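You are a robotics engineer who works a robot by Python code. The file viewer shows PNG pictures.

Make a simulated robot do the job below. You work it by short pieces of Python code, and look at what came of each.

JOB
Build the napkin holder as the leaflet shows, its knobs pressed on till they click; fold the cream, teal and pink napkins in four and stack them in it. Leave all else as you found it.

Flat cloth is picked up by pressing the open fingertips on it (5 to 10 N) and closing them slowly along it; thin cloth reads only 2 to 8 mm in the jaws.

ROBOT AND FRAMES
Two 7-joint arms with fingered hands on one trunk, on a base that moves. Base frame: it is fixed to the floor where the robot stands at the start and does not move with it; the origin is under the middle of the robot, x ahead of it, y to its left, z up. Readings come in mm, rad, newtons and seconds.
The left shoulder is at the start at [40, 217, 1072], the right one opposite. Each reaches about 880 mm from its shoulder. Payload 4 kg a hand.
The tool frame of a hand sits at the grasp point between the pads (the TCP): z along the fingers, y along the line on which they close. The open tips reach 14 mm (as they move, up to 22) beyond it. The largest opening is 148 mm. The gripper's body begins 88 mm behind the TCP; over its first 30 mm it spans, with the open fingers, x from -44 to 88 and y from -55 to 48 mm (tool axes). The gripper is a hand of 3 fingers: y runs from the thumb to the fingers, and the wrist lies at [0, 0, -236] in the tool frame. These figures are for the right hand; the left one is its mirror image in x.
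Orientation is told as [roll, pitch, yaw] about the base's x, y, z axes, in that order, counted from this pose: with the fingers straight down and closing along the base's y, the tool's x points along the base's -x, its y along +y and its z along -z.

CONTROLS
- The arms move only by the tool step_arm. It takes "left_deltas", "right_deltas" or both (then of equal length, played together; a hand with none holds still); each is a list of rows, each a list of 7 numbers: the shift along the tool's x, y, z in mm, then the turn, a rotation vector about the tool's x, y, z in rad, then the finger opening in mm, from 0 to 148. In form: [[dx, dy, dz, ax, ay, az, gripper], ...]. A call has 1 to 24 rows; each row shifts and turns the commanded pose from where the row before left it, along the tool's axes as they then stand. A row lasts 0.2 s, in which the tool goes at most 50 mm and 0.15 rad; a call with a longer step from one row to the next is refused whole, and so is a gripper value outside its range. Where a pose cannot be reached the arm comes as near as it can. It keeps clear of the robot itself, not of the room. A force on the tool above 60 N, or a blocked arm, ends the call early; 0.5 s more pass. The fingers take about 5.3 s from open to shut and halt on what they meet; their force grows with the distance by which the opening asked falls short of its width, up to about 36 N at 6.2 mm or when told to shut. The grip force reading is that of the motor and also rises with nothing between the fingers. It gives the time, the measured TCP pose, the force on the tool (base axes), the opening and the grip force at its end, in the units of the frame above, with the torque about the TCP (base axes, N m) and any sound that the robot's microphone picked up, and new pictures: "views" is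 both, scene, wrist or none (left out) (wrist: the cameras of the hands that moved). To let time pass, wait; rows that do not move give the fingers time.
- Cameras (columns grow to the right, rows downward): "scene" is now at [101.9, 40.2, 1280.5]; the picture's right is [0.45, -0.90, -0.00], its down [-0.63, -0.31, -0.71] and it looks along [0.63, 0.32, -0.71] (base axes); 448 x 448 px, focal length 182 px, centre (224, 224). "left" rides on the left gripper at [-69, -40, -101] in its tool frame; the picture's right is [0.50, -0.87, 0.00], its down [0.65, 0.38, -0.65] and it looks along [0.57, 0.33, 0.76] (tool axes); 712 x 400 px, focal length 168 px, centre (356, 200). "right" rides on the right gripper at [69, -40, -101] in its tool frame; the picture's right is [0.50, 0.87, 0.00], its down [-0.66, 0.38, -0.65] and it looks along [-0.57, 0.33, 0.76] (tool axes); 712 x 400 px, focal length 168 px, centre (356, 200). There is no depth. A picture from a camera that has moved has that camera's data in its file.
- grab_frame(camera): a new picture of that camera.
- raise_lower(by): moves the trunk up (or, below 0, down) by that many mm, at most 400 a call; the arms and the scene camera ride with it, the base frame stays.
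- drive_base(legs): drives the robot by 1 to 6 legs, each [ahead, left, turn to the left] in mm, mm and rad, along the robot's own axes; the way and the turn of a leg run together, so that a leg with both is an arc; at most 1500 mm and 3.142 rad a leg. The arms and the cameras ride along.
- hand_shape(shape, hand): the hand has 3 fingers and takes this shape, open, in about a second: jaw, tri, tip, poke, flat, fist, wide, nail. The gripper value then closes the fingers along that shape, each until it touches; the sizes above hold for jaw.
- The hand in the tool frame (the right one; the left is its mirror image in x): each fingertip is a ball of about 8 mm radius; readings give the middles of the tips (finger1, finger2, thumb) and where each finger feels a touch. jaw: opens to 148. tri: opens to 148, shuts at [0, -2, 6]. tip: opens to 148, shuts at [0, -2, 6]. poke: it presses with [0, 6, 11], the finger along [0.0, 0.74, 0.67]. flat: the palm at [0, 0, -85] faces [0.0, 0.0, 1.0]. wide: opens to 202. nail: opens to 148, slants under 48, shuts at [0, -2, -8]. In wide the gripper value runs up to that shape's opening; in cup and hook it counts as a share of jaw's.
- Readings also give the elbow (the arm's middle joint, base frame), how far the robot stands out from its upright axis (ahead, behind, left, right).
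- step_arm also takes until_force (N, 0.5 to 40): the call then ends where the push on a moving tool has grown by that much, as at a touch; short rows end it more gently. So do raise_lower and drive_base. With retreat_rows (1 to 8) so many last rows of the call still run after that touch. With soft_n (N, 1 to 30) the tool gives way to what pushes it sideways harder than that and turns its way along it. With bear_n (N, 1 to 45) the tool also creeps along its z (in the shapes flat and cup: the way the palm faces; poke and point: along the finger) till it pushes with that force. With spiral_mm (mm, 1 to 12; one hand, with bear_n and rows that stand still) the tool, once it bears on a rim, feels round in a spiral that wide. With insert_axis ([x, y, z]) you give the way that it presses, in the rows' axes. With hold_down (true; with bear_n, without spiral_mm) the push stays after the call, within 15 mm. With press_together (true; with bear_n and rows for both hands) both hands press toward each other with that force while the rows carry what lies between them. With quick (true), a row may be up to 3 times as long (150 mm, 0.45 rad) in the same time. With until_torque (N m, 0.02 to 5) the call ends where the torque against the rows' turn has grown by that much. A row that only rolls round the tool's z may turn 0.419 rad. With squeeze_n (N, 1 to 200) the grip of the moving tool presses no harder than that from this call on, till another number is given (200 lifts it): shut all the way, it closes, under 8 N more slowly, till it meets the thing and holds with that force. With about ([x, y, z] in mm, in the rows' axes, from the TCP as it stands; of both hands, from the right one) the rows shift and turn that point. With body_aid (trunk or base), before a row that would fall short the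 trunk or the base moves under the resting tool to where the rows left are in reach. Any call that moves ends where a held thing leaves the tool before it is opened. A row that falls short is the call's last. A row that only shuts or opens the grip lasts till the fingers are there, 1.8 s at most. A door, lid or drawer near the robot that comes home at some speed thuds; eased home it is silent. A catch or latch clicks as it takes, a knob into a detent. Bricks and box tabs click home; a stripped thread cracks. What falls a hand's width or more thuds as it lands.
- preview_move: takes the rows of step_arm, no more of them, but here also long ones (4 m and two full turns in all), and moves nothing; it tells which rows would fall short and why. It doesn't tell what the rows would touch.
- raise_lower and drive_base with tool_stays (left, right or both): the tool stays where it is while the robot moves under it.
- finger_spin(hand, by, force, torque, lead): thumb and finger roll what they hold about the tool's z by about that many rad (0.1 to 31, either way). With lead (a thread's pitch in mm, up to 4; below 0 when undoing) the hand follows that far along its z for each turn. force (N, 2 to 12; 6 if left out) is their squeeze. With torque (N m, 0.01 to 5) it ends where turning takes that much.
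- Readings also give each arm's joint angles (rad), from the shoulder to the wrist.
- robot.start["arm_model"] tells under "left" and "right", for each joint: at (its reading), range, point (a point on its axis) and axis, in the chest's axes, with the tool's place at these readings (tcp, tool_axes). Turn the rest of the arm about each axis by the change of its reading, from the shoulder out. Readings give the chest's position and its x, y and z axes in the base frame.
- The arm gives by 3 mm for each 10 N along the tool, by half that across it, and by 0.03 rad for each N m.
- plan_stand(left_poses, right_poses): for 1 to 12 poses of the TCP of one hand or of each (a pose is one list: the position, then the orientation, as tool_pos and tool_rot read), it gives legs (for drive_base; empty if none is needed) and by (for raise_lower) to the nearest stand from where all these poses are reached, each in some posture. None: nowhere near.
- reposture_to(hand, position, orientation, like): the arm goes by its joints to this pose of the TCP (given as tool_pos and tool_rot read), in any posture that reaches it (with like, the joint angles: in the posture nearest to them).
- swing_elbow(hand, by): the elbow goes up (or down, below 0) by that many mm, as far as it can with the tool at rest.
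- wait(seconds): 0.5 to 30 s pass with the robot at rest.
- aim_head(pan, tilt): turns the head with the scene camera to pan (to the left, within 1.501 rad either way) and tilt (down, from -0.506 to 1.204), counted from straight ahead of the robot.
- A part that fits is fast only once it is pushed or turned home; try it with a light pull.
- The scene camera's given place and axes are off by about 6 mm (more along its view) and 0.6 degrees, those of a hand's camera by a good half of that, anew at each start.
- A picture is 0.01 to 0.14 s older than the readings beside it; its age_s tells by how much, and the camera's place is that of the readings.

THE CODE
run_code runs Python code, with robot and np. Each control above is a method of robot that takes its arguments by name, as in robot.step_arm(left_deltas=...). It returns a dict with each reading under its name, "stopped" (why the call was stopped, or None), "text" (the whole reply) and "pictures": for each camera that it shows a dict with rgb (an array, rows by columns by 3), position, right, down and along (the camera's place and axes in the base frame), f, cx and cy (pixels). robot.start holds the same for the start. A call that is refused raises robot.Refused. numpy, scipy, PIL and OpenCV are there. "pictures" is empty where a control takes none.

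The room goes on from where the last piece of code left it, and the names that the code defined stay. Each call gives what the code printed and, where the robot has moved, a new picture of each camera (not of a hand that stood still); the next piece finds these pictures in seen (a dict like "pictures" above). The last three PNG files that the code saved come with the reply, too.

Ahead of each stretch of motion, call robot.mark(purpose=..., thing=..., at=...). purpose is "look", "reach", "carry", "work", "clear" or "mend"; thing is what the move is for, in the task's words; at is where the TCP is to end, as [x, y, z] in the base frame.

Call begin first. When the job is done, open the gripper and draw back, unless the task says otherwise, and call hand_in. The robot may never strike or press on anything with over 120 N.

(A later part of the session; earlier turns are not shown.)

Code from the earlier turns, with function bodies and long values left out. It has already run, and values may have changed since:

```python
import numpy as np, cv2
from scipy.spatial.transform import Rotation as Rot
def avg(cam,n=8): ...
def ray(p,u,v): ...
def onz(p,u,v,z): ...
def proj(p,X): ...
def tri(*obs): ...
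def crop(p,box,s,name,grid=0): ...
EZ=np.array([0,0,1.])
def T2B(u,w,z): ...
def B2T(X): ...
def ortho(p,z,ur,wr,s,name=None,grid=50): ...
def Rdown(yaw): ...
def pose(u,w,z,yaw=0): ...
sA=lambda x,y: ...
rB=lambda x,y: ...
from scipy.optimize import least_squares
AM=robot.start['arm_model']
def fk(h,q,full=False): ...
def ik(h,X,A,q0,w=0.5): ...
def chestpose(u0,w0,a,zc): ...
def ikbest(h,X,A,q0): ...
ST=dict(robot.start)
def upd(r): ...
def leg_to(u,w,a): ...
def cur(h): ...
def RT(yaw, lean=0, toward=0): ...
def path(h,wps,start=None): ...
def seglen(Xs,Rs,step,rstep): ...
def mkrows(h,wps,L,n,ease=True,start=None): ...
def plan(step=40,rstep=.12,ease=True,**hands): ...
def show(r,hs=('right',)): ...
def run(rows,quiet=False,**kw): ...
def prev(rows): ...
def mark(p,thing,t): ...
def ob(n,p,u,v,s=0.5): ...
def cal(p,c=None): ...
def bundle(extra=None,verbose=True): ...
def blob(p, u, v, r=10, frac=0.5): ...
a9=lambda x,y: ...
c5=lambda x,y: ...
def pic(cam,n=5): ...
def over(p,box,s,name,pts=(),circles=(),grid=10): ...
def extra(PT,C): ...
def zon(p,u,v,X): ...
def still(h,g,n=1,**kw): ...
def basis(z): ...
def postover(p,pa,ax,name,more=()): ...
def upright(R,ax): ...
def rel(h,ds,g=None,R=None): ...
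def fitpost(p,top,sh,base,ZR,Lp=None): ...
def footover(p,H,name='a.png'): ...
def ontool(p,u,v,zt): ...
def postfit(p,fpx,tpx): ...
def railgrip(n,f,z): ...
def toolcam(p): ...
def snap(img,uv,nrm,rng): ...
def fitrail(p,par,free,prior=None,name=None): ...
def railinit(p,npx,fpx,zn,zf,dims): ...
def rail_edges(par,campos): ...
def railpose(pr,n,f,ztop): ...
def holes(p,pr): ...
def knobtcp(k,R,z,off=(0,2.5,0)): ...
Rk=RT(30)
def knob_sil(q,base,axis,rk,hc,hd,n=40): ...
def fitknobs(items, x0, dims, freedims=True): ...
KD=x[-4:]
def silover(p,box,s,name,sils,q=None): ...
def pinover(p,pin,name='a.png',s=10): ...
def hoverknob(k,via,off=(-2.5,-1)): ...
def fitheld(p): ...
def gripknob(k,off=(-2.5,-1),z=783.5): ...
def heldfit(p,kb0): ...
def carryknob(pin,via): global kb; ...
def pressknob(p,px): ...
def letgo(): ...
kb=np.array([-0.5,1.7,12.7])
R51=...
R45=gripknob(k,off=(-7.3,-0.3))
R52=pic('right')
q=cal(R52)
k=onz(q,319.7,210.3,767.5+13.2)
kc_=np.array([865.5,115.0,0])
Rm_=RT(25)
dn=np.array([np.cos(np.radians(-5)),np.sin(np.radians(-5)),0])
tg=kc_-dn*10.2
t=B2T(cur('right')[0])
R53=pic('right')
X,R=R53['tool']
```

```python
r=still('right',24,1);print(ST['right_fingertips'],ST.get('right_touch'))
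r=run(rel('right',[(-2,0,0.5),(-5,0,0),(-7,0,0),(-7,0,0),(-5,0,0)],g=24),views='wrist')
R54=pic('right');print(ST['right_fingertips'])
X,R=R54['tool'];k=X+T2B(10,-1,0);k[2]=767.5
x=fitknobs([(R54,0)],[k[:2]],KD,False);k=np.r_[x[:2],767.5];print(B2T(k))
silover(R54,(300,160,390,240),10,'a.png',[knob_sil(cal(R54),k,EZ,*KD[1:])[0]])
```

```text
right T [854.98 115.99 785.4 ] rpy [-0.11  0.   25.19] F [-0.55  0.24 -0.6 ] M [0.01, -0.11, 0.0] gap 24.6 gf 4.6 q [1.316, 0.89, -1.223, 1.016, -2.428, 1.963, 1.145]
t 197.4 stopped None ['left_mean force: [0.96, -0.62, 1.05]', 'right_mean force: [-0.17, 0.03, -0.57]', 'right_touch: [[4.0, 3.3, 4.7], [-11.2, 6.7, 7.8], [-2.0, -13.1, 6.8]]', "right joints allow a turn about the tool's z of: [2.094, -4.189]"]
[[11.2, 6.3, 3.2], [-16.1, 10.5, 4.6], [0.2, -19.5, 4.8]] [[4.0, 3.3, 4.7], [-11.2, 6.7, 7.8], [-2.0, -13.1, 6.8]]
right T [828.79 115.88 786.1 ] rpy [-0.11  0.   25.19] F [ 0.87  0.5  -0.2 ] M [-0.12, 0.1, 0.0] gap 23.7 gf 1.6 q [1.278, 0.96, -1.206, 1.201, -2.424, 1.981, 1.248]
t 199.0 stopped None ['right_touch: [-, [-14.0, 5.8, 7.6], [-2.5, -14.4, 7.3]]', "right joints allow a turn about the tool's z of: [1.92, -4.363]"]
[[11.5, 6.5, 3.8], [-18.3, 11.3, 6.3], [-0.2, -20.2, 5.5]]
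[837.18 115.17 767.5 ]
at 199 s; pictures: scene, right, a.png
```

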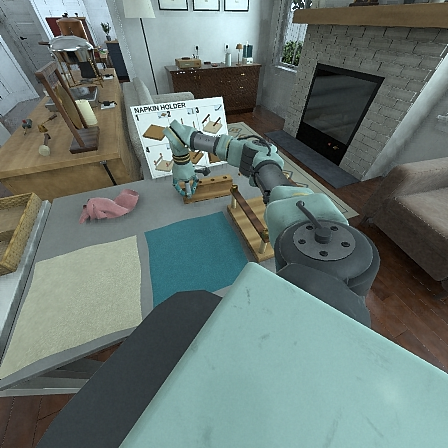

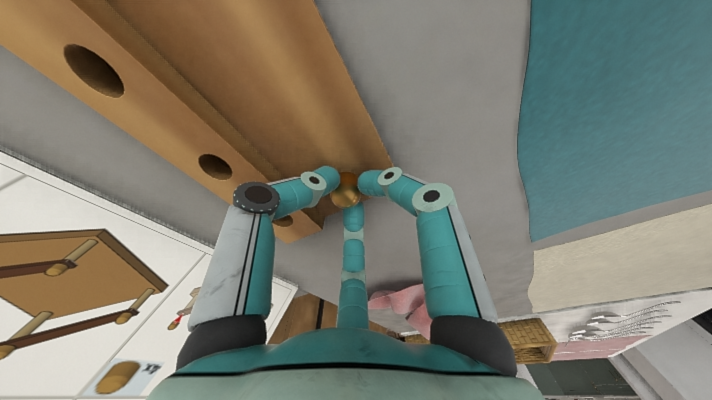

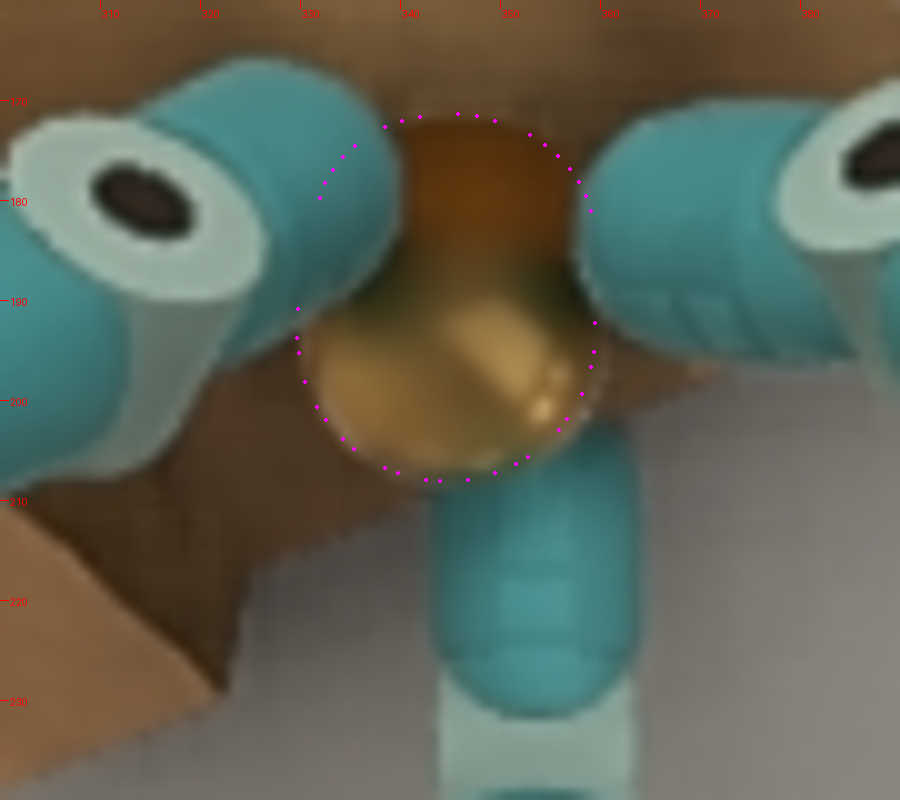

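```python
r=still('right',38,1,quiet=True)
tg=knobtcp(k,Rk,783.5,off=(0,1.5,0))
r=run(plan(right=[(tuple(tg),Rk,38)],step=5,rstep=.04))
p=pic('right',4);x=fitknobs([(p,0)],[k[:2]],KD,False);print(B2T(np.r_[x[:2],0]))
if np.linalg.norm(x[:2]-k[:2])<2:
    r=still('right',0,1);print(ST['right_fingertips'])
    R45=pic('right');print(fitheld(R45));X,R=R45['tool']
    silover(R45,(315,150,395,230),11,'a.png',[knob_sil(cal(R45),X+R@kb,-R[:,2],*KD[1:])[0]])
```

```text
right T [838.19 114.21 783.3 ] rpy [-0.    0.11 29.89] F [ 0.38 -0.38 -0.7 ] M [0.04, 0.08, 0.01] gap 37.4 gf 0.0 q [1.293, 0.941, -1.225, 1.134, -2.41, 1.962, 1.133]
t 201.4 stopped None ["right joints allow a turn about the tool's z of: [2.094, -4.189]"]
[837.79 115.63   0.  ]
right T [838.08 113.93 782.9 ] rpy [-0.    0.11 29.89] F [ 0.25 -0.43 -0.3 ] M [0.06, 0.07, 0.01] gap 18.2 gf 35.7 q [1.292, 0.941, -1.225, 1.134, -2.41, 1.962, 1.133]
t 203.0 stopped None ['left_mean force: [0.9, -0.6, 1.03]', 'right_mean force: [0.26, -0.19, -0.34]', 'right_touch: [[10.8, 7.3, 4.4], [-11.1, 7.1, 5.0], [-1.0, -8.2, 4.6]]', "right joints allow a turn about the tool's z of: [2.094, -4.189]"]
[[15.2, 7.5, 5.2], [-13.8, 9.6, 5.3], [-0.1, -12.0, 3.5]]
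[ 0.33  3.42 15.42]
at 203 s; pictures: scene, right, a.png
```

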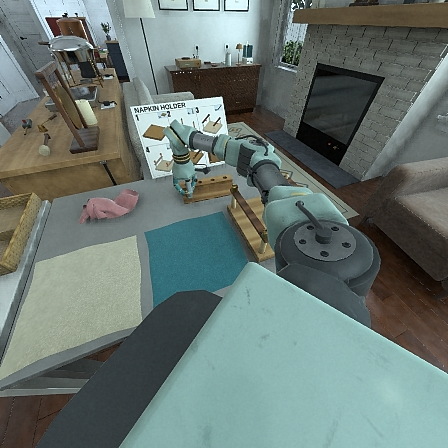

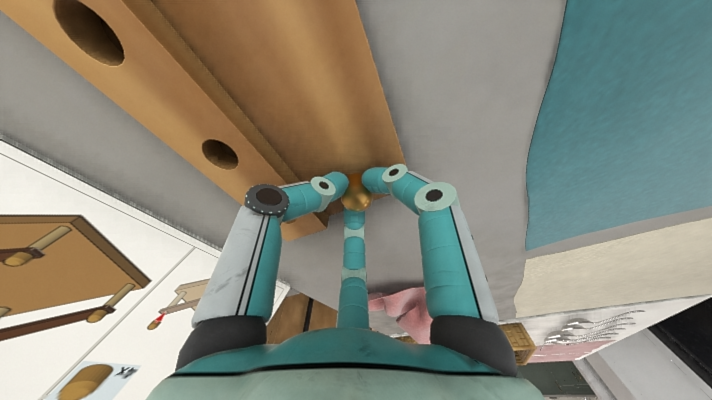

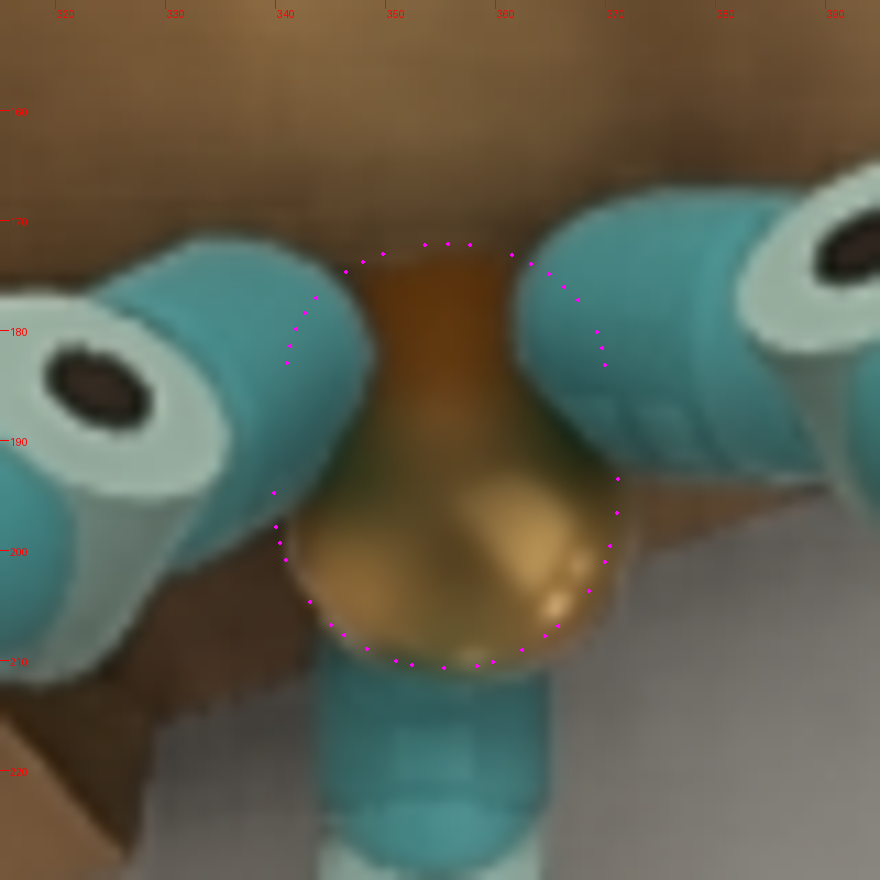

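```python
pinFR=np.array([676.5,-243.8])
R55=carryknob(pinFR,[((812,70,900),Rk),((745,-90,932),Rk),((690,-215,926),Rk)])
```

```text
right T [ 678.11 -247.68  914.5 ] rpy [ 0.11 -0.11 30.  ] F [ 0.08  0.18 -0.7 ] M [-0.04, 0.03, 0.01] gap 0.0 gf 36.4 q [1.63, 1.81, -1.344, 1.466, -2.484, 2.342, 0.391]
t 206.4 stopped None ['right_touch: [[-12.2, 13.4, -4.1], [-19.0, -5.5, -10.5], [-4.1, -8.7, -2.2]]', "right joints allow a turn about the tool's z of: [2.793, -3.665]"]
[-23.22  -2.89  22.82] [-24.04  -1.    12.06]
at 206 s; pictures: scene, right, a.png
```

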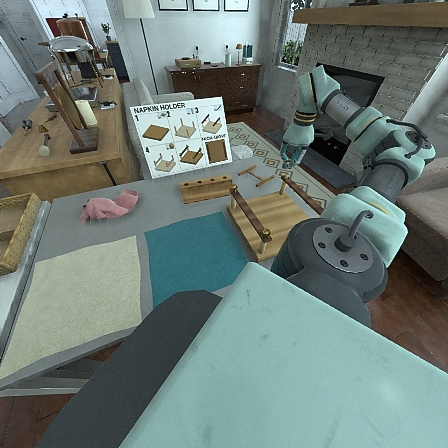

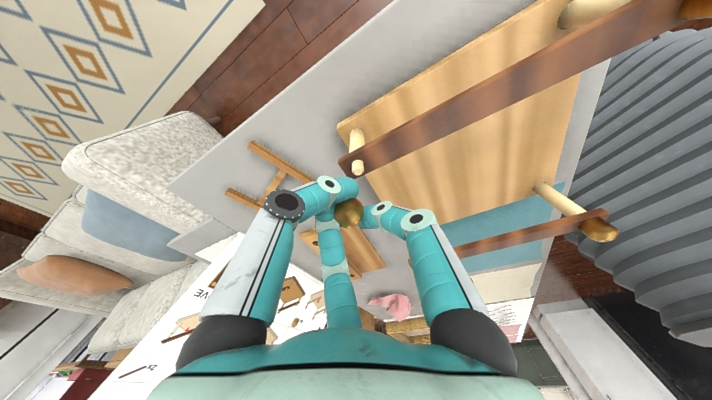

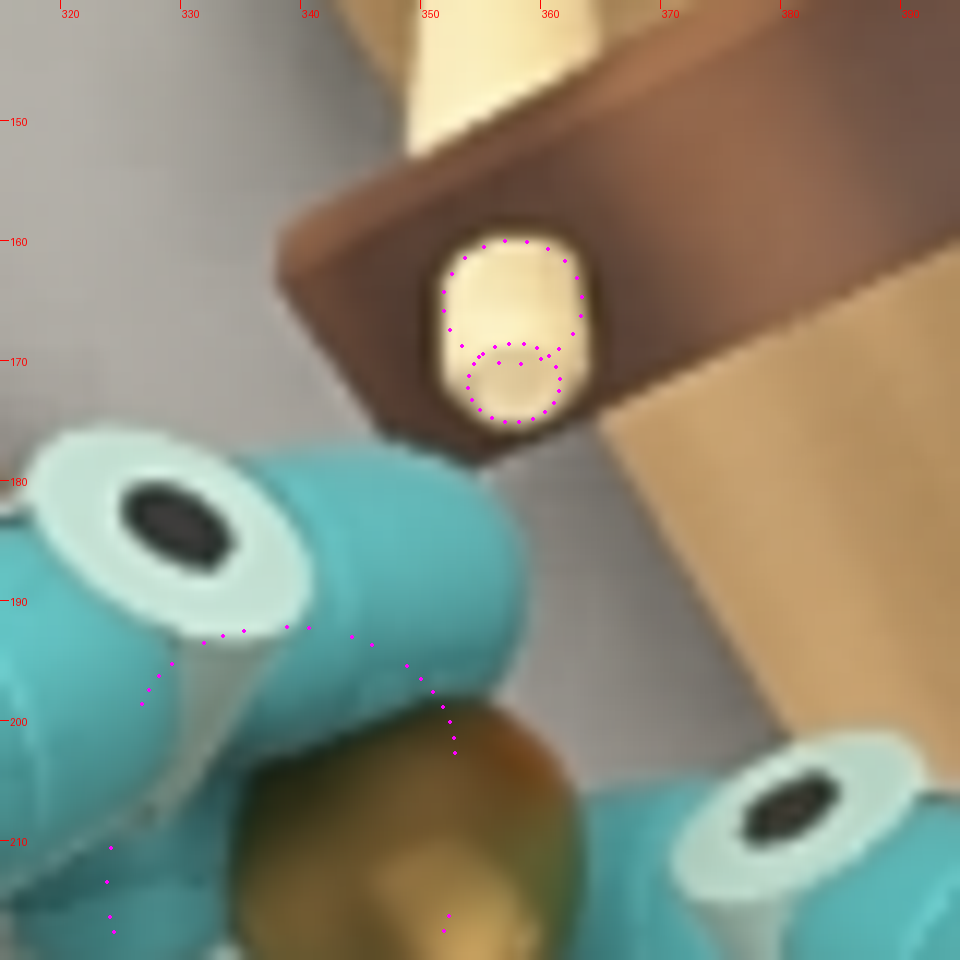

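```python
print(ST['right_fingertips'],ST['right_touch'])
R55=pic('right',8)
crop(R55,(290,165,400,265),11,'a.png',10)
S5=pic('scene',8);crop(S5,(260,110,330,200),12,'b.png',10)
```

```text
[[-13.8, 17.9, -4.3], [-7.9, -19.8, -4.5], [-0.4, -2.8, 1.9]] [[-12.2, 13.4, -4.1], [-19.0, -5.5, -10.5], [-4.1, -8.7, -2.2]]
at 206 s; pictures: a.png, b.png
```

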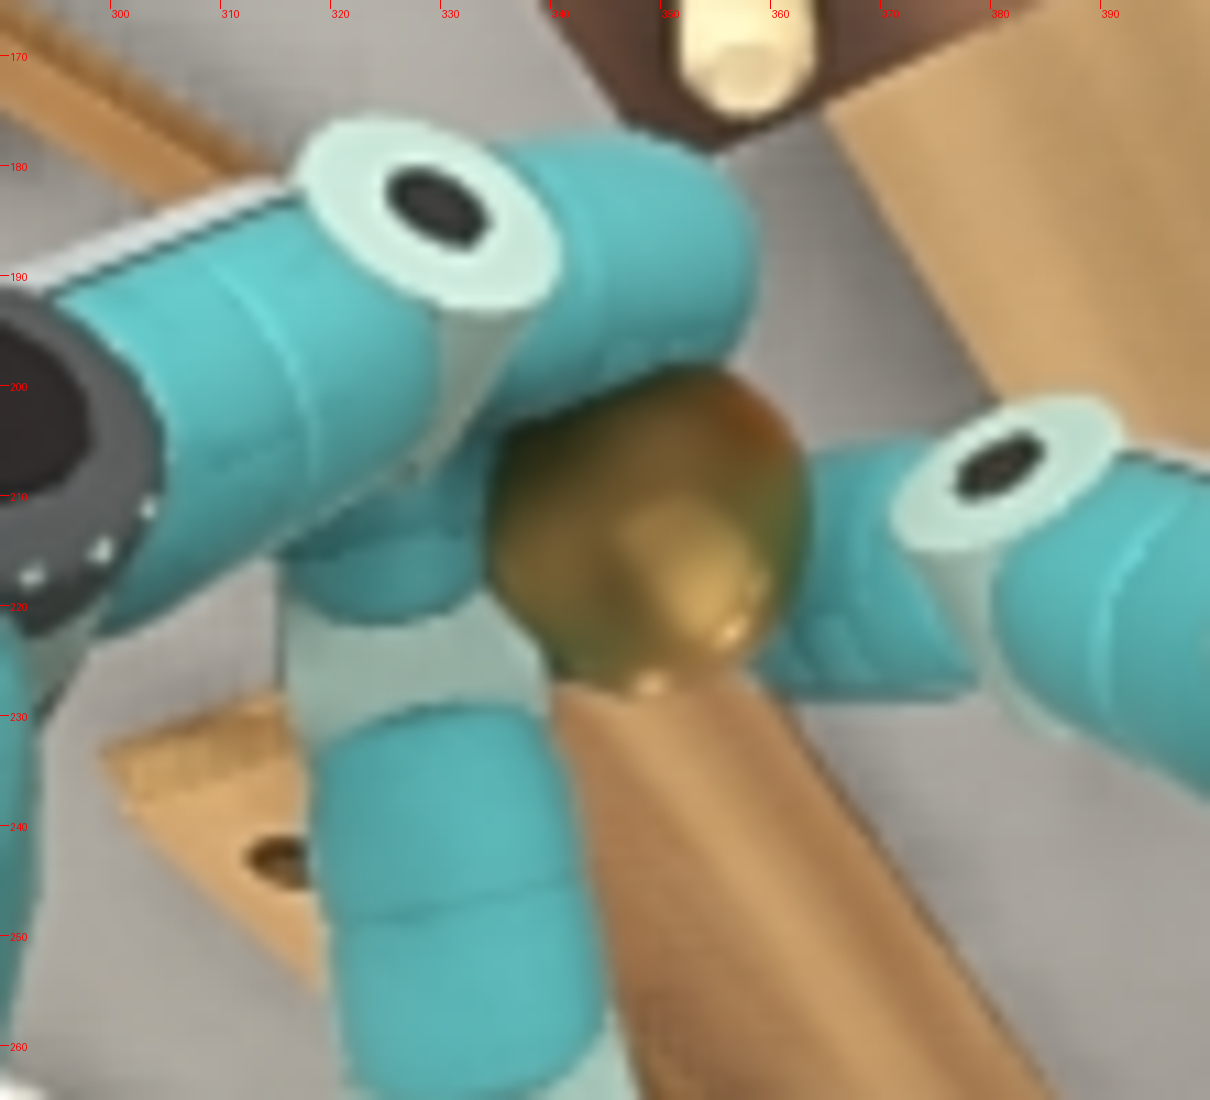

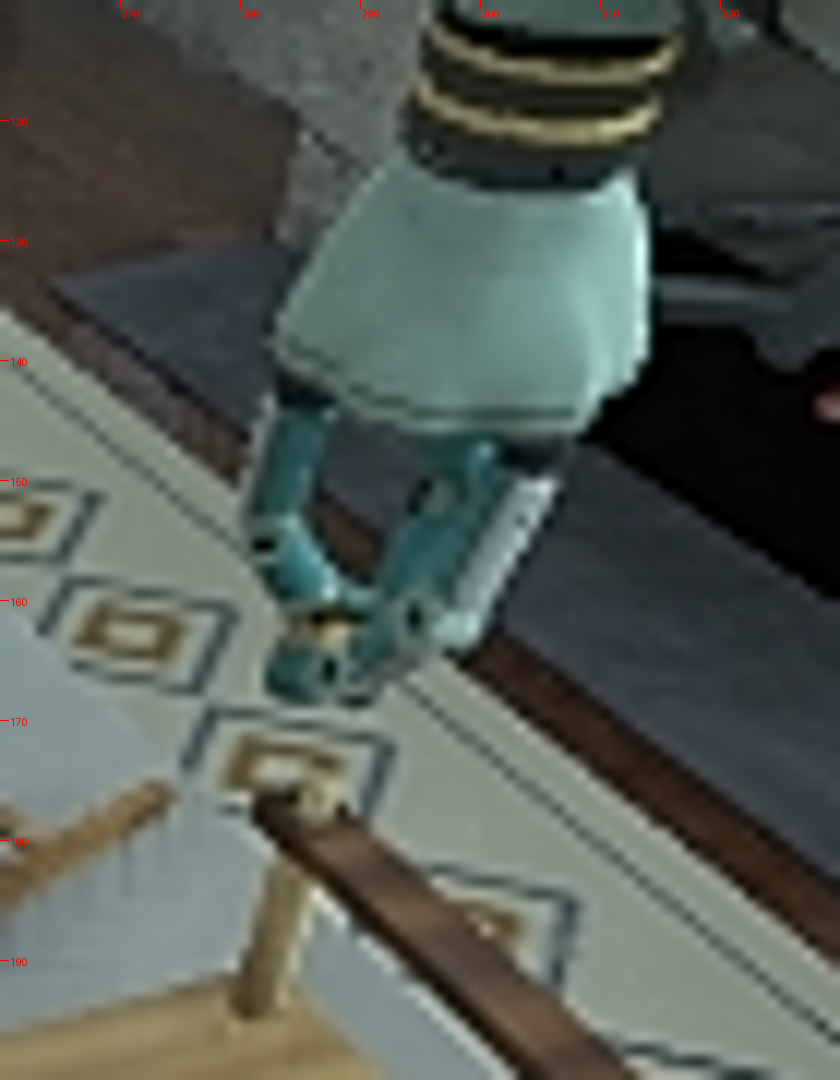

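```python
q=toolcam(R55)
pts=np.array([(715,372),(745,392),(775,422),(800,460),(810,500),(808,550),(795,595),(775,640),(735,675),(690,692),(640,699),(590,690),(555,675)])/11+[290,165]
c0=np.array([348.5,214.]);N=(pts-c0)/np.linalg.norm(pts-c0,axis=1)[:,None]
m,w=snap(R55['rgb'],pts,N,1.5);print((m-pts).round(1).tolist())
def hullpts(x):
    a=Rot.from_rotvec([x[3],x[4],0]).apply([0,0,-1]);return knob_sil(q,x[:3]-a*KD[2],a,*KD[1:],n=120)
def res(x):
    uv,Nn,d=hullpts(x);return np.r_[(m@Nn.T-d).max(1)/.3]
out=[]
for rx in np.radians(np.arange(-90,91,30)):
    for ry in np.radians(np.arange(-90,91,30)):
        r_=least_squares(lambda y:res(np.r_[y,rx,ry]),[-14,1,-10]);out.append((round(r_.cost,1),round(np.degrees(rx)),round(np.degrees(ry)),r_.x.round(1).tolist()))
for o in sorted(out)[:12]: print(o)
print([o for o in out if o[1]==0 and o[2]==0])
b=sorted(out)[0];r_=least_squares(res,np.r_[b[3],np.radians(b[1:3])]);print(r_.cost,r_.x[:3],np.degrees(r_.x[3:]),Rot.from_rotvec([*r_.x[3:],0]).apply([0,0,-1]))
silover(R55,(310,175,390,245),13,'a.png',[hullpts(r_.x)[0]])
```

```text
[[0.2, -0.5], [0.4, -0.5], [0.5, -0.4], [0.4, -0.2], [0.3, -0.1], [0.4, 0.0], [0.4, 0.2], [-0.4, -0.3], [-0.2, -0.3], [-0.0, -0.1], [-0.0, 0.5], [0.0, -0.1], [-0.3, 0.4]]
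(np.float64(2.8), 60, -30, [-10.4, 1.0, -10.7])
(np.float64(2.8), 90, 0, [-10.4, 1.0, -10.8])
(np.float64(3.0), -60, -30, [-7.7, -6.2, -13.1])
(np.float64(3.0), 30, -30, [-10.2, 1.0, -11.0])
(np.float64(3.9), 90, 30, [-10.5, 1.1, -10.7])
(np.float64(5.2), 60, 0, [-10.6, 1.2, -10.5])
(np.float64(5.5), 0, -30, [-11.0, 1.6, -10.2])
(np.float64(8.8), 90, 60, [-11.8, 2.0, -9.4])
(np.float64(9.0), 90, 90, [-13.5, 3.3, -7.3])
(np.float64(10.5), -30, -30, [-14.4, 2.4, -7.5])
(np.float64(11.7), 90, -30, [-12.2, 2.3, -8.6])
(np.float64(20.9), -30, -60, [-19.7, 7.0, 1.9])
[(np.float64(52.9), 0, 0, [-31.4, 13.5, 8.6])]
2.5463630611295325 [-10.41   1.02 -10.72] [ 61.01 -32.46] [ 0.44  0.82 -0.36]
at 206 s; pictures: a.png
```

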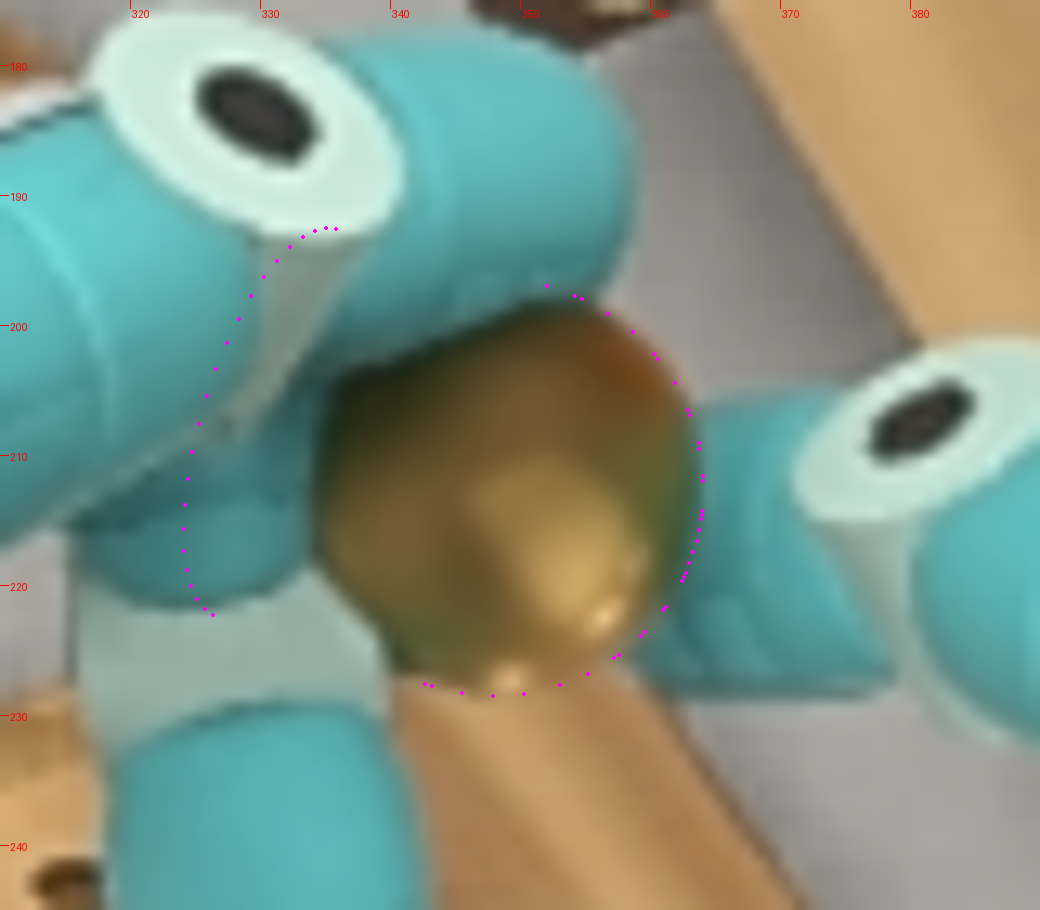

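```python
dd=np.array([-0.355,0.125,0.927]);dd/=np.linalg.norm(dd)
Rrel=upright(Rk,dd)
t=B2T(cur('right')[0])
mark('mend','knob',(750,225,773))
rows=plan(right=[((700,-200,925),Rk),((745,-20,925),Rk),((752,170,880),Rrel),((750,225,790),Rrel)],step=26);tx=prev(rows)
if 'every row' in tx:
    r=run(rows);print(ST['right_fingertips'])
    if not r['stopped']:
        r=run(rel('right',[(0,0,-3)]*9),until_force=3);print(ST['right_fingertips'])
    R56=pic('right');crop(R56,(290,165,400,265),9,'a.png',10)
```

```text
preview 21 rows: every row is in reach
right fingertips at the last pose, as now bent (base frame): [[594.0, 526.0, 787.0], [620.0, 501.0, 794.0], [601.0, 502.0, 788.0]]
right T [ 708.28 -176.94  925.4 ] rpy [-0.11  0.   30.  ] F [ 0.2 -0.3 -0.6] M [0.06, 0.03, 0.01] gap 0.0 gf 33.8 q [1.607, 1.682, -1.304, 1.524, -2.491, 2.384, 0.552]
t 207.6 stopped stopped in row 4 (right hand): the held thing left the tool; the commanded pose is now the measured one ["right joints allow a turn about the tool's z of: [2.443, -3.665]", 'heard: thud', 'stopped in row 4 (right hand): the held thing left the tool; the commanded pose is now the measured one']
[[-13.6, 5.9, -2.3], [-10.0, -11.6, 4.4], [0.5, 2.8, 4.1]]
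at 208 s; pictures: scene, right, a.png
```

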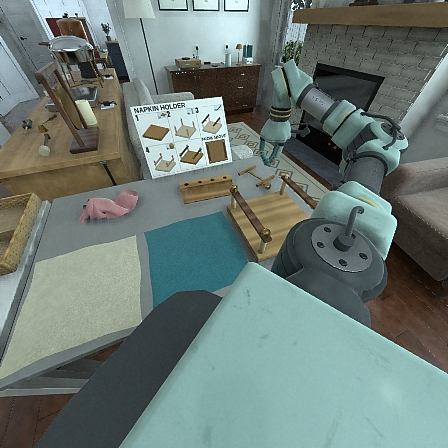

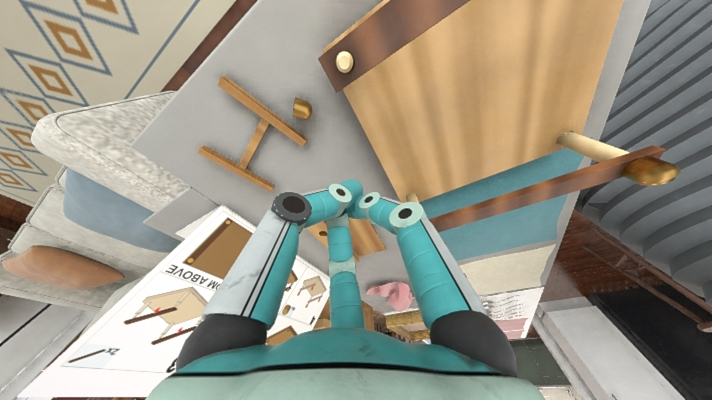

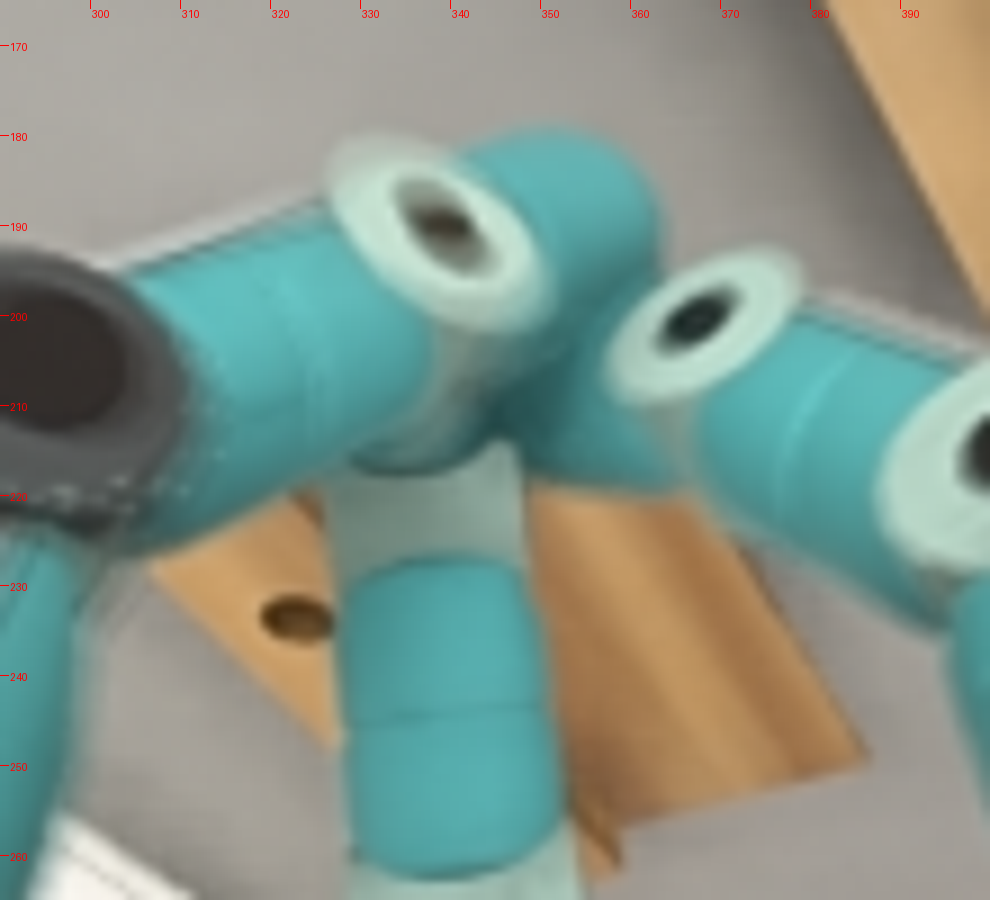

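```python
mark('mend','knob',B2T(cur('right')[0]))
r=still('right',44,1);print(ST['right_fingertips'])
R57=pic('right',8)
crop(R57,(270,80,330,135),16,'a.png',5)
ortho(cal(R57),774,(690,940),(-340,-120),4,'b.png',20);
crop(R56,(270,80,330,135),8,'c.png',5)
```

```text
right T [ 708.25 -177.26  925.6 ] rpy [ 0.   -0.11 30.  ] F [ 0.34 -0.47 -0.5 ] M [0.07, 0.08, 0.0] gap 43.5 gf 0.1 q [1.607, 1.681, -1.302, 1.522, -2.489, 2.384, 0.55]
t 209.8 stopped None ['left_mean force: [0.53, -0.46, 0.82]', 'right_mean force: [0.58, -0.27, -0.58]', "right joints allow a turn about the tool's z of: [2.443, -3.665]"]
[[25.9, 16.5, 5.2], [-26.1, 13.6, 6.0], [0.6, -30.8, 5.9]]
at 210 s; pictures: scene, right, a.png, b.png, c.png
```

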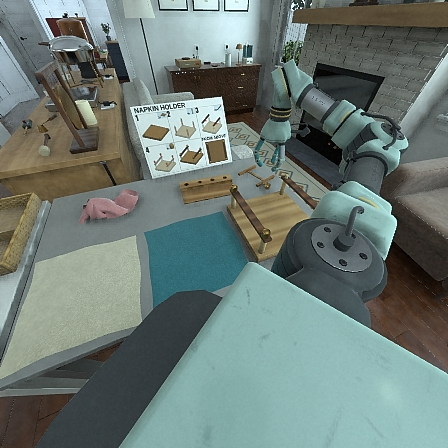

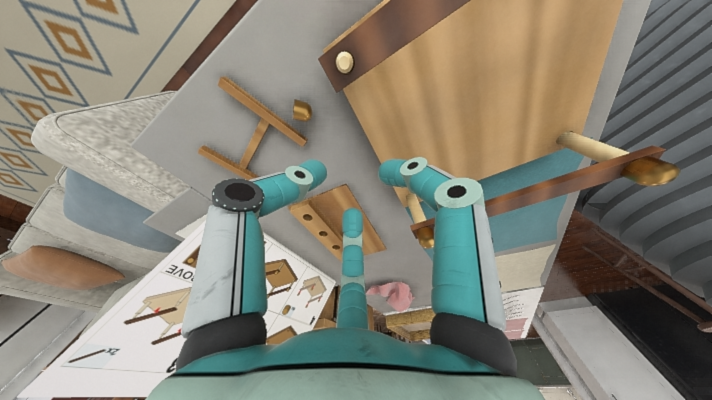

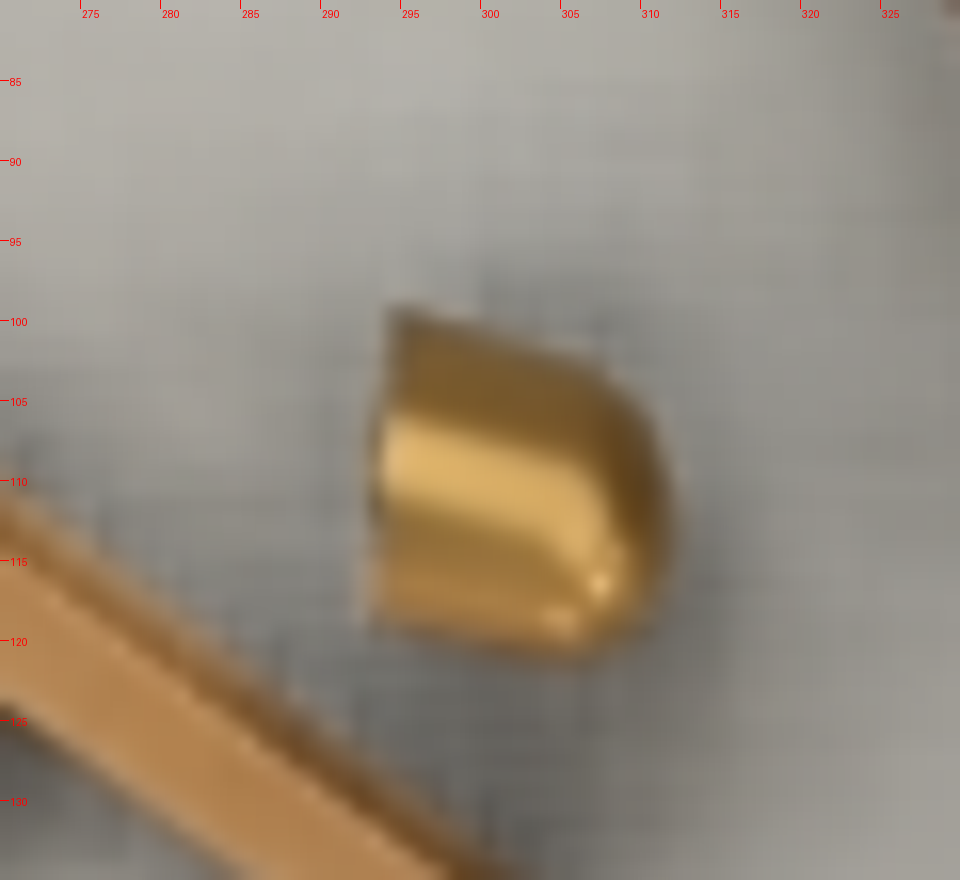

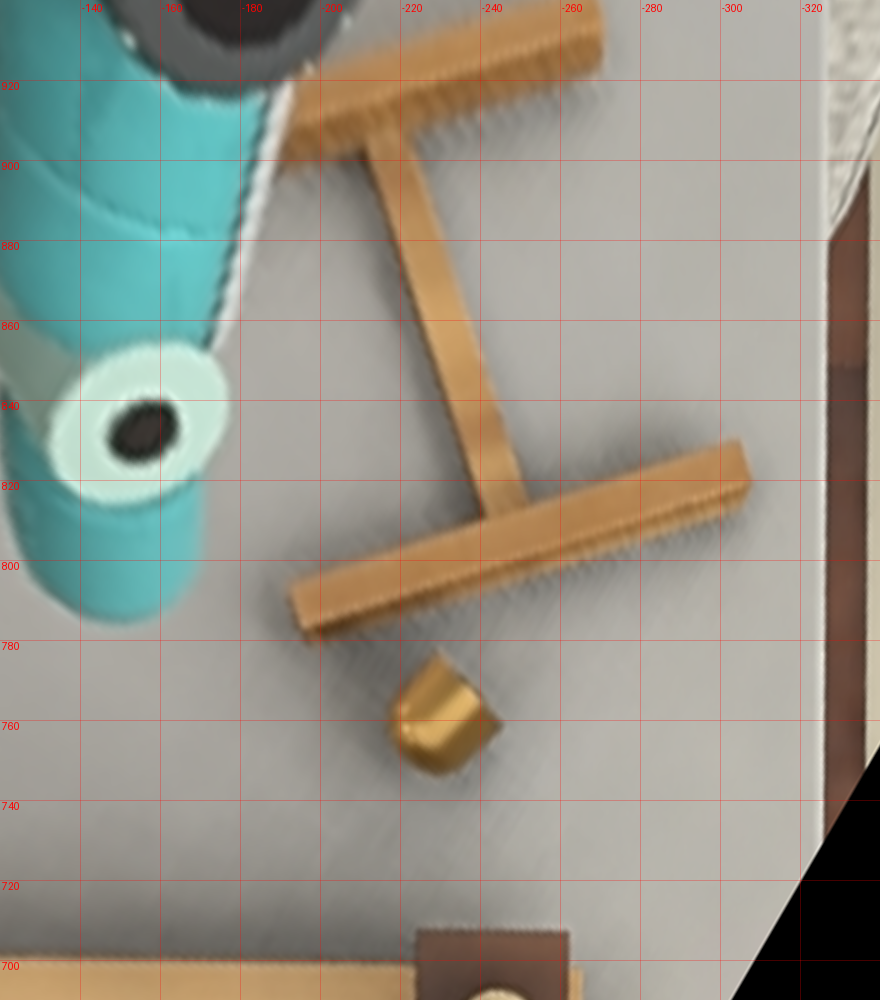

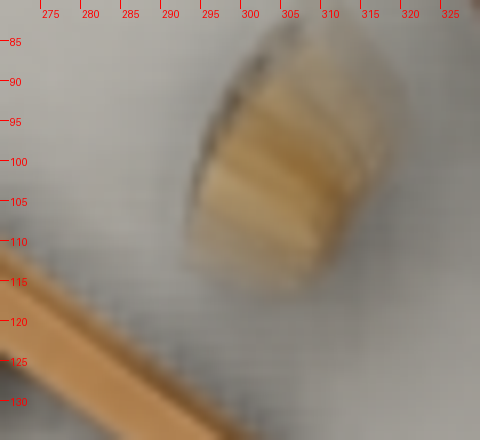

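```python
R58=pic('right',8)
print('moved px',np.abs(R58['rgb'][90:130,285:320]-R57['rgb'][90:130,285:320]).mean())
ZT=762.7
def fitlying(p,x0,dims,free=False):
    q=cal(p);x=np.r_[x0,dims]
    def sil(y):
        a=T2B(np.cos(y[2]),np.sin(y[2]),0);return knob_sil(q,T2B(y[0],y[1],ZT+y[3]),a,*y[3:],n=48)
    for rng in (2.5,2,1.5,1.2):
        uv,N,d=sil(x);m,w=snap(p['rgb'],uv,N,rng);mm=(m*N).sum(1)
        x=least_squares(lambda y:np.r_[(sil(y)[2]-mm)*w/.3,(y[3:]-dims)/(3 if free else .01)],x,loss='soft_l1').x
    return x,sil(x)[0]
xl,uv=fitlying(R58,[767.5,-237,np.radians(130)],np.array([11.75,16,8.]),True);print(xl[:2],np.degrees(xl[2]),xl[3:])
silover(R58,(270,80,330,135),14,'a.png',[uv])
```

```text
moved px 2.227440476190476
[ 765.6  -236.59] 139.68206318726232 [11.87  5.57 16.13]
at 210 s; pictures: a.png
```

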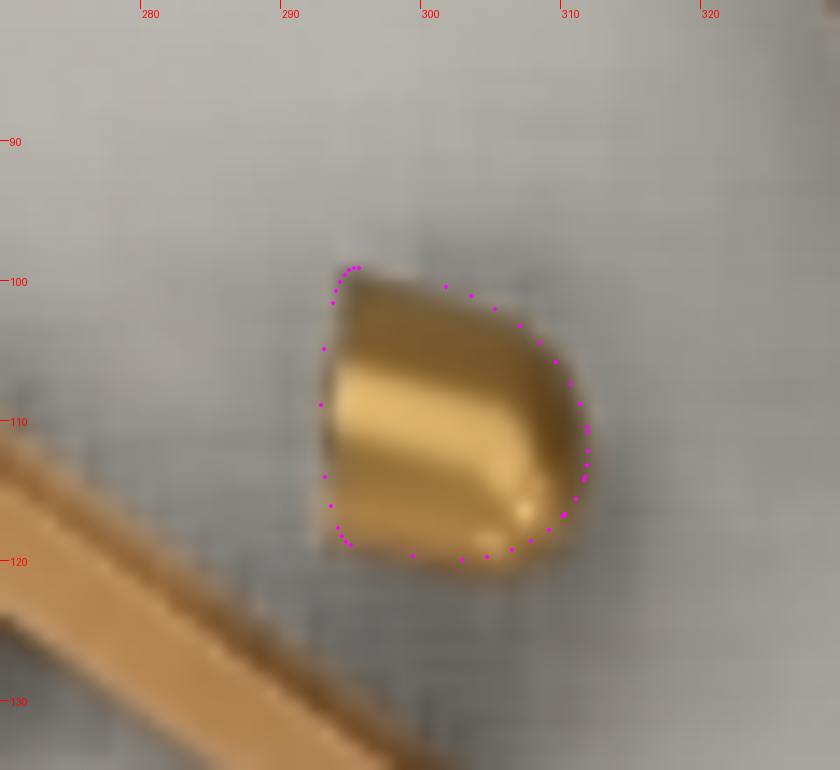

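```python
q=cal(R58);zc=ZT+11.8
A,B_,C,D_,E=[B2T(onz(q,*p,zc)) for p in[(294.3,98.8),(292.7,119.6),(306.5,102.3),(305.5,121.6),(312.4,112.5)]]
b0=(A+B_)/2;a_=(C+D_)/2-b0;az=np.degrees(np.arctan2(a_[1],a_[0]));print(b0,a_,az,np.linalg.norm(A-B_),E,(E-b0)@a_/np.linalg.norm(a_),np.degrees(np.arctan2(*(B_-A)[1::-1])))
c=np.array(ST['chest position']);Rc=np.array(ST['chest axes']).T
def tryik(t,R,q0,h='right'):
    c=np.array(ST['chest position']);Rc=np.array(ST['chest axes']).T
    q_,e=ikbest(h,Rc.T@(T2B(*t)-c),Rc.T@R,q0);P=fk(h,q_,True)[2]
    print(np.round(t),round(e),q_,'elbow',B2T(Rc@P[3]+c).round(),'wrist',B2T(Rc@P[5]+c).round());return q_
q0=np.array(ST['right_joint angles'])
for t,R in [((760,-228,880),RT(120)),((760,-228,780),RT(220)),((790,0,815),RT(160)),((790,230,815),RT(105)),((800,230,800),RT(105,35,15)),((800,230,778),RT(105,70,15))]:
    q0=tryik(t,R,q0)
```

```text
[ 768.22 -237.69  774.5 ] [-12.27  10.98   0.  ] 138.18279688258085 26.49091583932906 [ 748.62 -222.13  774.5 ] 24.984018137942297 41.48362441201861
[ 760 -228  880] 0 [ 1.54  1.57 -1.37  1.15 -2.38  2.13 -1.13] elbow [ 483. -235. 1077.] wrist [ 760. -228. 1116.]
[ 760 -228  780] 0 [ 1.35  1.56 -1.55  1.14 -1.98  1.65 -2.64] elbow [ 485. -233. 1065.] wrist [ 760. -228. 1016.]
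[790   0 815] 0 [ 1.41  1.27 -1.42  1.42 -2.23  1.9  -1.13] elbow [ 559. -157. 1054.] wrist [ 790.   -0. 1051.]
[790 230 815] 0 [ 1.36  0.78 -1.26  1.28 -2.47  2.08  0.06] elbow [ 623.    8. 1024.] wrist [ 790.  230. 1051.]
[800 230 800] 0 [ 1.22  1.   -1.34  1.87 -2.81  1.58  0.76] elbow [ 597.  -75. 1002.] wrist [669. 195. 993.]
[800 230 778] 48 [ 0.32 -0.35  0.8   1.89 -2.81  0.9  -1.23] elbow [317. 218. 747.] wrist [582. 145. 796.]
at 210 s; pictures: none, as the robot has not moved
```

```python
c=np.array(ST['chest position']);Rc=np.array(ST['chest axes']).T
for pos in [(780,240),(760,330)]:
  for phi in (15,45,70,95):
    q0=np.array([1.36,0.78,-1.26,1.28,-2.47,2.08,0.06+np.radians(15-phi)]);es=[]
    for lean in (0,15,30,45,55,62,70):
        q0,e=ik('right',Rc.T@(T2B(pos[0],pos[1],800-lean*0.3)-c),Rc.T@RT(phi+90,lean,phi),q0,0.5)
        q0,e=ik('right',Rc.T@(T2B(pos[0],pos[1],800-lean*0.3)-c),Rc.T@RT(phi+90,lean,phi),q0,0.05);es.append(round(e))
    P=fk('right',q0,True)[2];print(pos,phi,es,q0,'elbow',B2T(Rc@P[3]+c).round(),'wrist',B2T(Rc@P[5]+c).round())
```

```text
(780, 240) 15 [0, 0, 0, 13, 46, 69, 95] [ 1.92  0.66 -2.52  1.92 -2.81  1.24  1.73] elbow [ 620.   35. 1153.] wrist [632. 239. 963.]
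(780, 240) 45 [0, 0, 0, 0, 0, 0, 0] [ 0.11  0.83 -0.21  1.94 -2.81  0.68  0.19] elbow [ 452. -134.  824.] wrist [623.  83. 860.]
(780, 240) 70 [0, 0, 0, 0, 0, 0, 0] [ 0.22  0.88 -0.18  1.62 -1.64  0.79 -1.08] elbow [ 479. -133.  847.] wrist [704.  32. 860.]
(780, 240) 95 [0, 0, 0, 0, 0, 0, 0] [ 0.56  0.83 -0.33  1.12 -1.51  1.48 -1.85] elbow [538. -78. 872.] wrist [799.  19. 860.]
(760, 330) 15 [0, 0, 0, 2, 32, 54, 77] [ 1.85  0.31 -2.52  1.82 -2.81  1.46  1.9 ] elbow [ 606.  163. 1147.] wrist [581. 344. 936.]
(760, 330) 45 [0, 0, 0, 0, 16, 21, 14] [ 0.19  0.29  0.06  1.91 -2.81  1.02 -0.52] elbow [400.  21. 735.] wrist [614. 160. 850.]
(760, 330) 70 [0, 0, 0, 0, 0, 0, 0] [ 0.34  0.73 -0.3   1.69 -2.    0.77 -0.77] elbow [492. -76. 820.] wrist [684. 122. 860.]
(760, 330) 95 [0, 0, 0, 0, 0, 0, 0] [ 0.58  0.66 -0.28  1.24 -1.71  1.39 -1.64] elbow [535. -25. 842.] wrist [779. 109. 860.]
at 210 s; pictures: none, as the robot has not moved
```

```python
def ik_el(h,X,A,q0,ez):
    lo,hi=np.array(AM[h]['range']).T
    def f(q):
        x,a,P=fk(h,q,True);return np.r_[x-X,200*Rot.from_matrix(a@A.T).as_rotvec(),0.3*(q-q0),0.02*(P[3][2]-ez)]
    r=least_squares(f,np.clip(q0,lo+.051,hi-.051),bounds=(lo+.05,hi-.05));return r.x,np.linalg.norm(r.fun[:6])
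for pos in [(750,330),(750,400)]:
  for phi in (70,85,100,115):
    q0=np.array([1.36,0.78,-1.26,1.28,-2.47,2.08,0.06+np.radians(15-phi)]);es=[]
    for lean in (0,15,30,45,55,62,70):
        q0,e=ik_el('right',Rc.T@(T2B(pos[0],pos[1],800-lean*0.3)-c),Rc.T@RT(phi+90,lean,phi),q0,0);es.append(round(e))
    P=fk('right',q0,True)[2];print(pos,phi,es,q0,'elbow',B2T(Rc@P[3]+c).round(),'wrist',B2T(Rc@P[5]+c).round())
```

```text
(750, 330) 70 [0, 0, 0, 0, 0, 0, 0] [ 0.94  1.08 -1.4   1.73 -2.81  0.04  0.87] elbow [ 565. -115.  960.] wrist [674. 122. 860.]
(750, 330) 85 [0, 0, 0, 0, 0, 0, 0] [ 1.65  0.88 -2.52  1.49  0.85  0.71 -2.86] elbow [ 617.  -38. 1068.] wrist [731. 109. 860.]
(750, 330) 100 [0, 0, 0, 0, 0, 0, 0] [ 1.59  0.78 -2.52  1.18  0.36  1.09 -2.65] elbow [ 624.   -3. 1054.] wrist [788. 112. 860.]
(750, 330) 115 [0, 0, 0, 0, 0, 0, 0] [ 1.47  0.62 -2.52  0.74  0.04  1.63 -2.71] elbow [ 625.   53. 1017.] wrist [843. 129. 860.]
(750, 400) 70 [0, 0, 0, 0, 0, 0, 0] [ 0.99  0.92 -1.4   1.66 -2.81  0.16  0.81] elbow [584. -60. 941.] wrist [674. 192. 860.]
(750, 400) 85 [0, 0, 0, 0, 0, 0, 0] [ 1.64  0.71 -2.52  1.43  1.05  0.68 -2.92] elbow [ 628.   24. 1068.] wrist [731. 179. 860.]
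(750, 400) 100 [0, 0, 0, 0, 0, 0, 0] [ 1.57  0.63 -2.52  1.11  0.48  1.04 -2.62] elbow [ 629.   53. 1049.] wrist [788. 182. 860.]
(750, 400) 115 [0, 0, 0, 0, 0, 0, 0] [ 1.42  0.46 -2.52  0.58  0.11  1.62 -2.63] elbow [619. 109. 999.] wrist [843. 199. 860.]
at 210 s; pictures: none, as the robot has not moved
```

```python
av=np.array([np.cos(np.radians(az)),np.sin(np.radians(az)),0]);tg=b0+18.5*av
mark('mend','knob',(tg[0],tg[1],780))
t=B2T(cur('right')[0])
rows=plan(right=[((735,-200,925),RT(120),36),((tg[0]+3,tg[1]+2,890),RT(215),36),((tg[0],tg[1],850),RT(az+90),36),((tg[0],tg[1],815),RT(az+90),36)],step=25,rstep=.14);tx=prev(rows)
if 'every row' in tx:
    r=run(rows)
    R59=pic('right',8)
    silover(R59,(310,125,400,215),11,'a.png',[knob_sil(cal(R59),T2B(*b0),T2B(*av),11.9,15.5,9.5)[0]])
```

```text
preview 30 rows: every row is in reach
right fingertips at the last pose, as now bent (base frame): [[804.0, 113.0, 809.0], [787.0, 64.0, 809.0], [753.0, 102.0, 809.0]]
right T [ 754.34 -225.86  814.6 ] rpy [   0.29   -0.23 -131.92] F [0.97 0.23 0.1 ] M [-0.08, 0.14, 0.01] gap 35.5 gf 0.1 q [1.077, 1.613, -1.185, 1.206, -2.072, 1.777, -2.801]
t 216.9 stopped None ["right joints allow a turn about the tool's z of: [5.76, -0.175]"]
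at 217 s; pictures: scene, right, a.png
```

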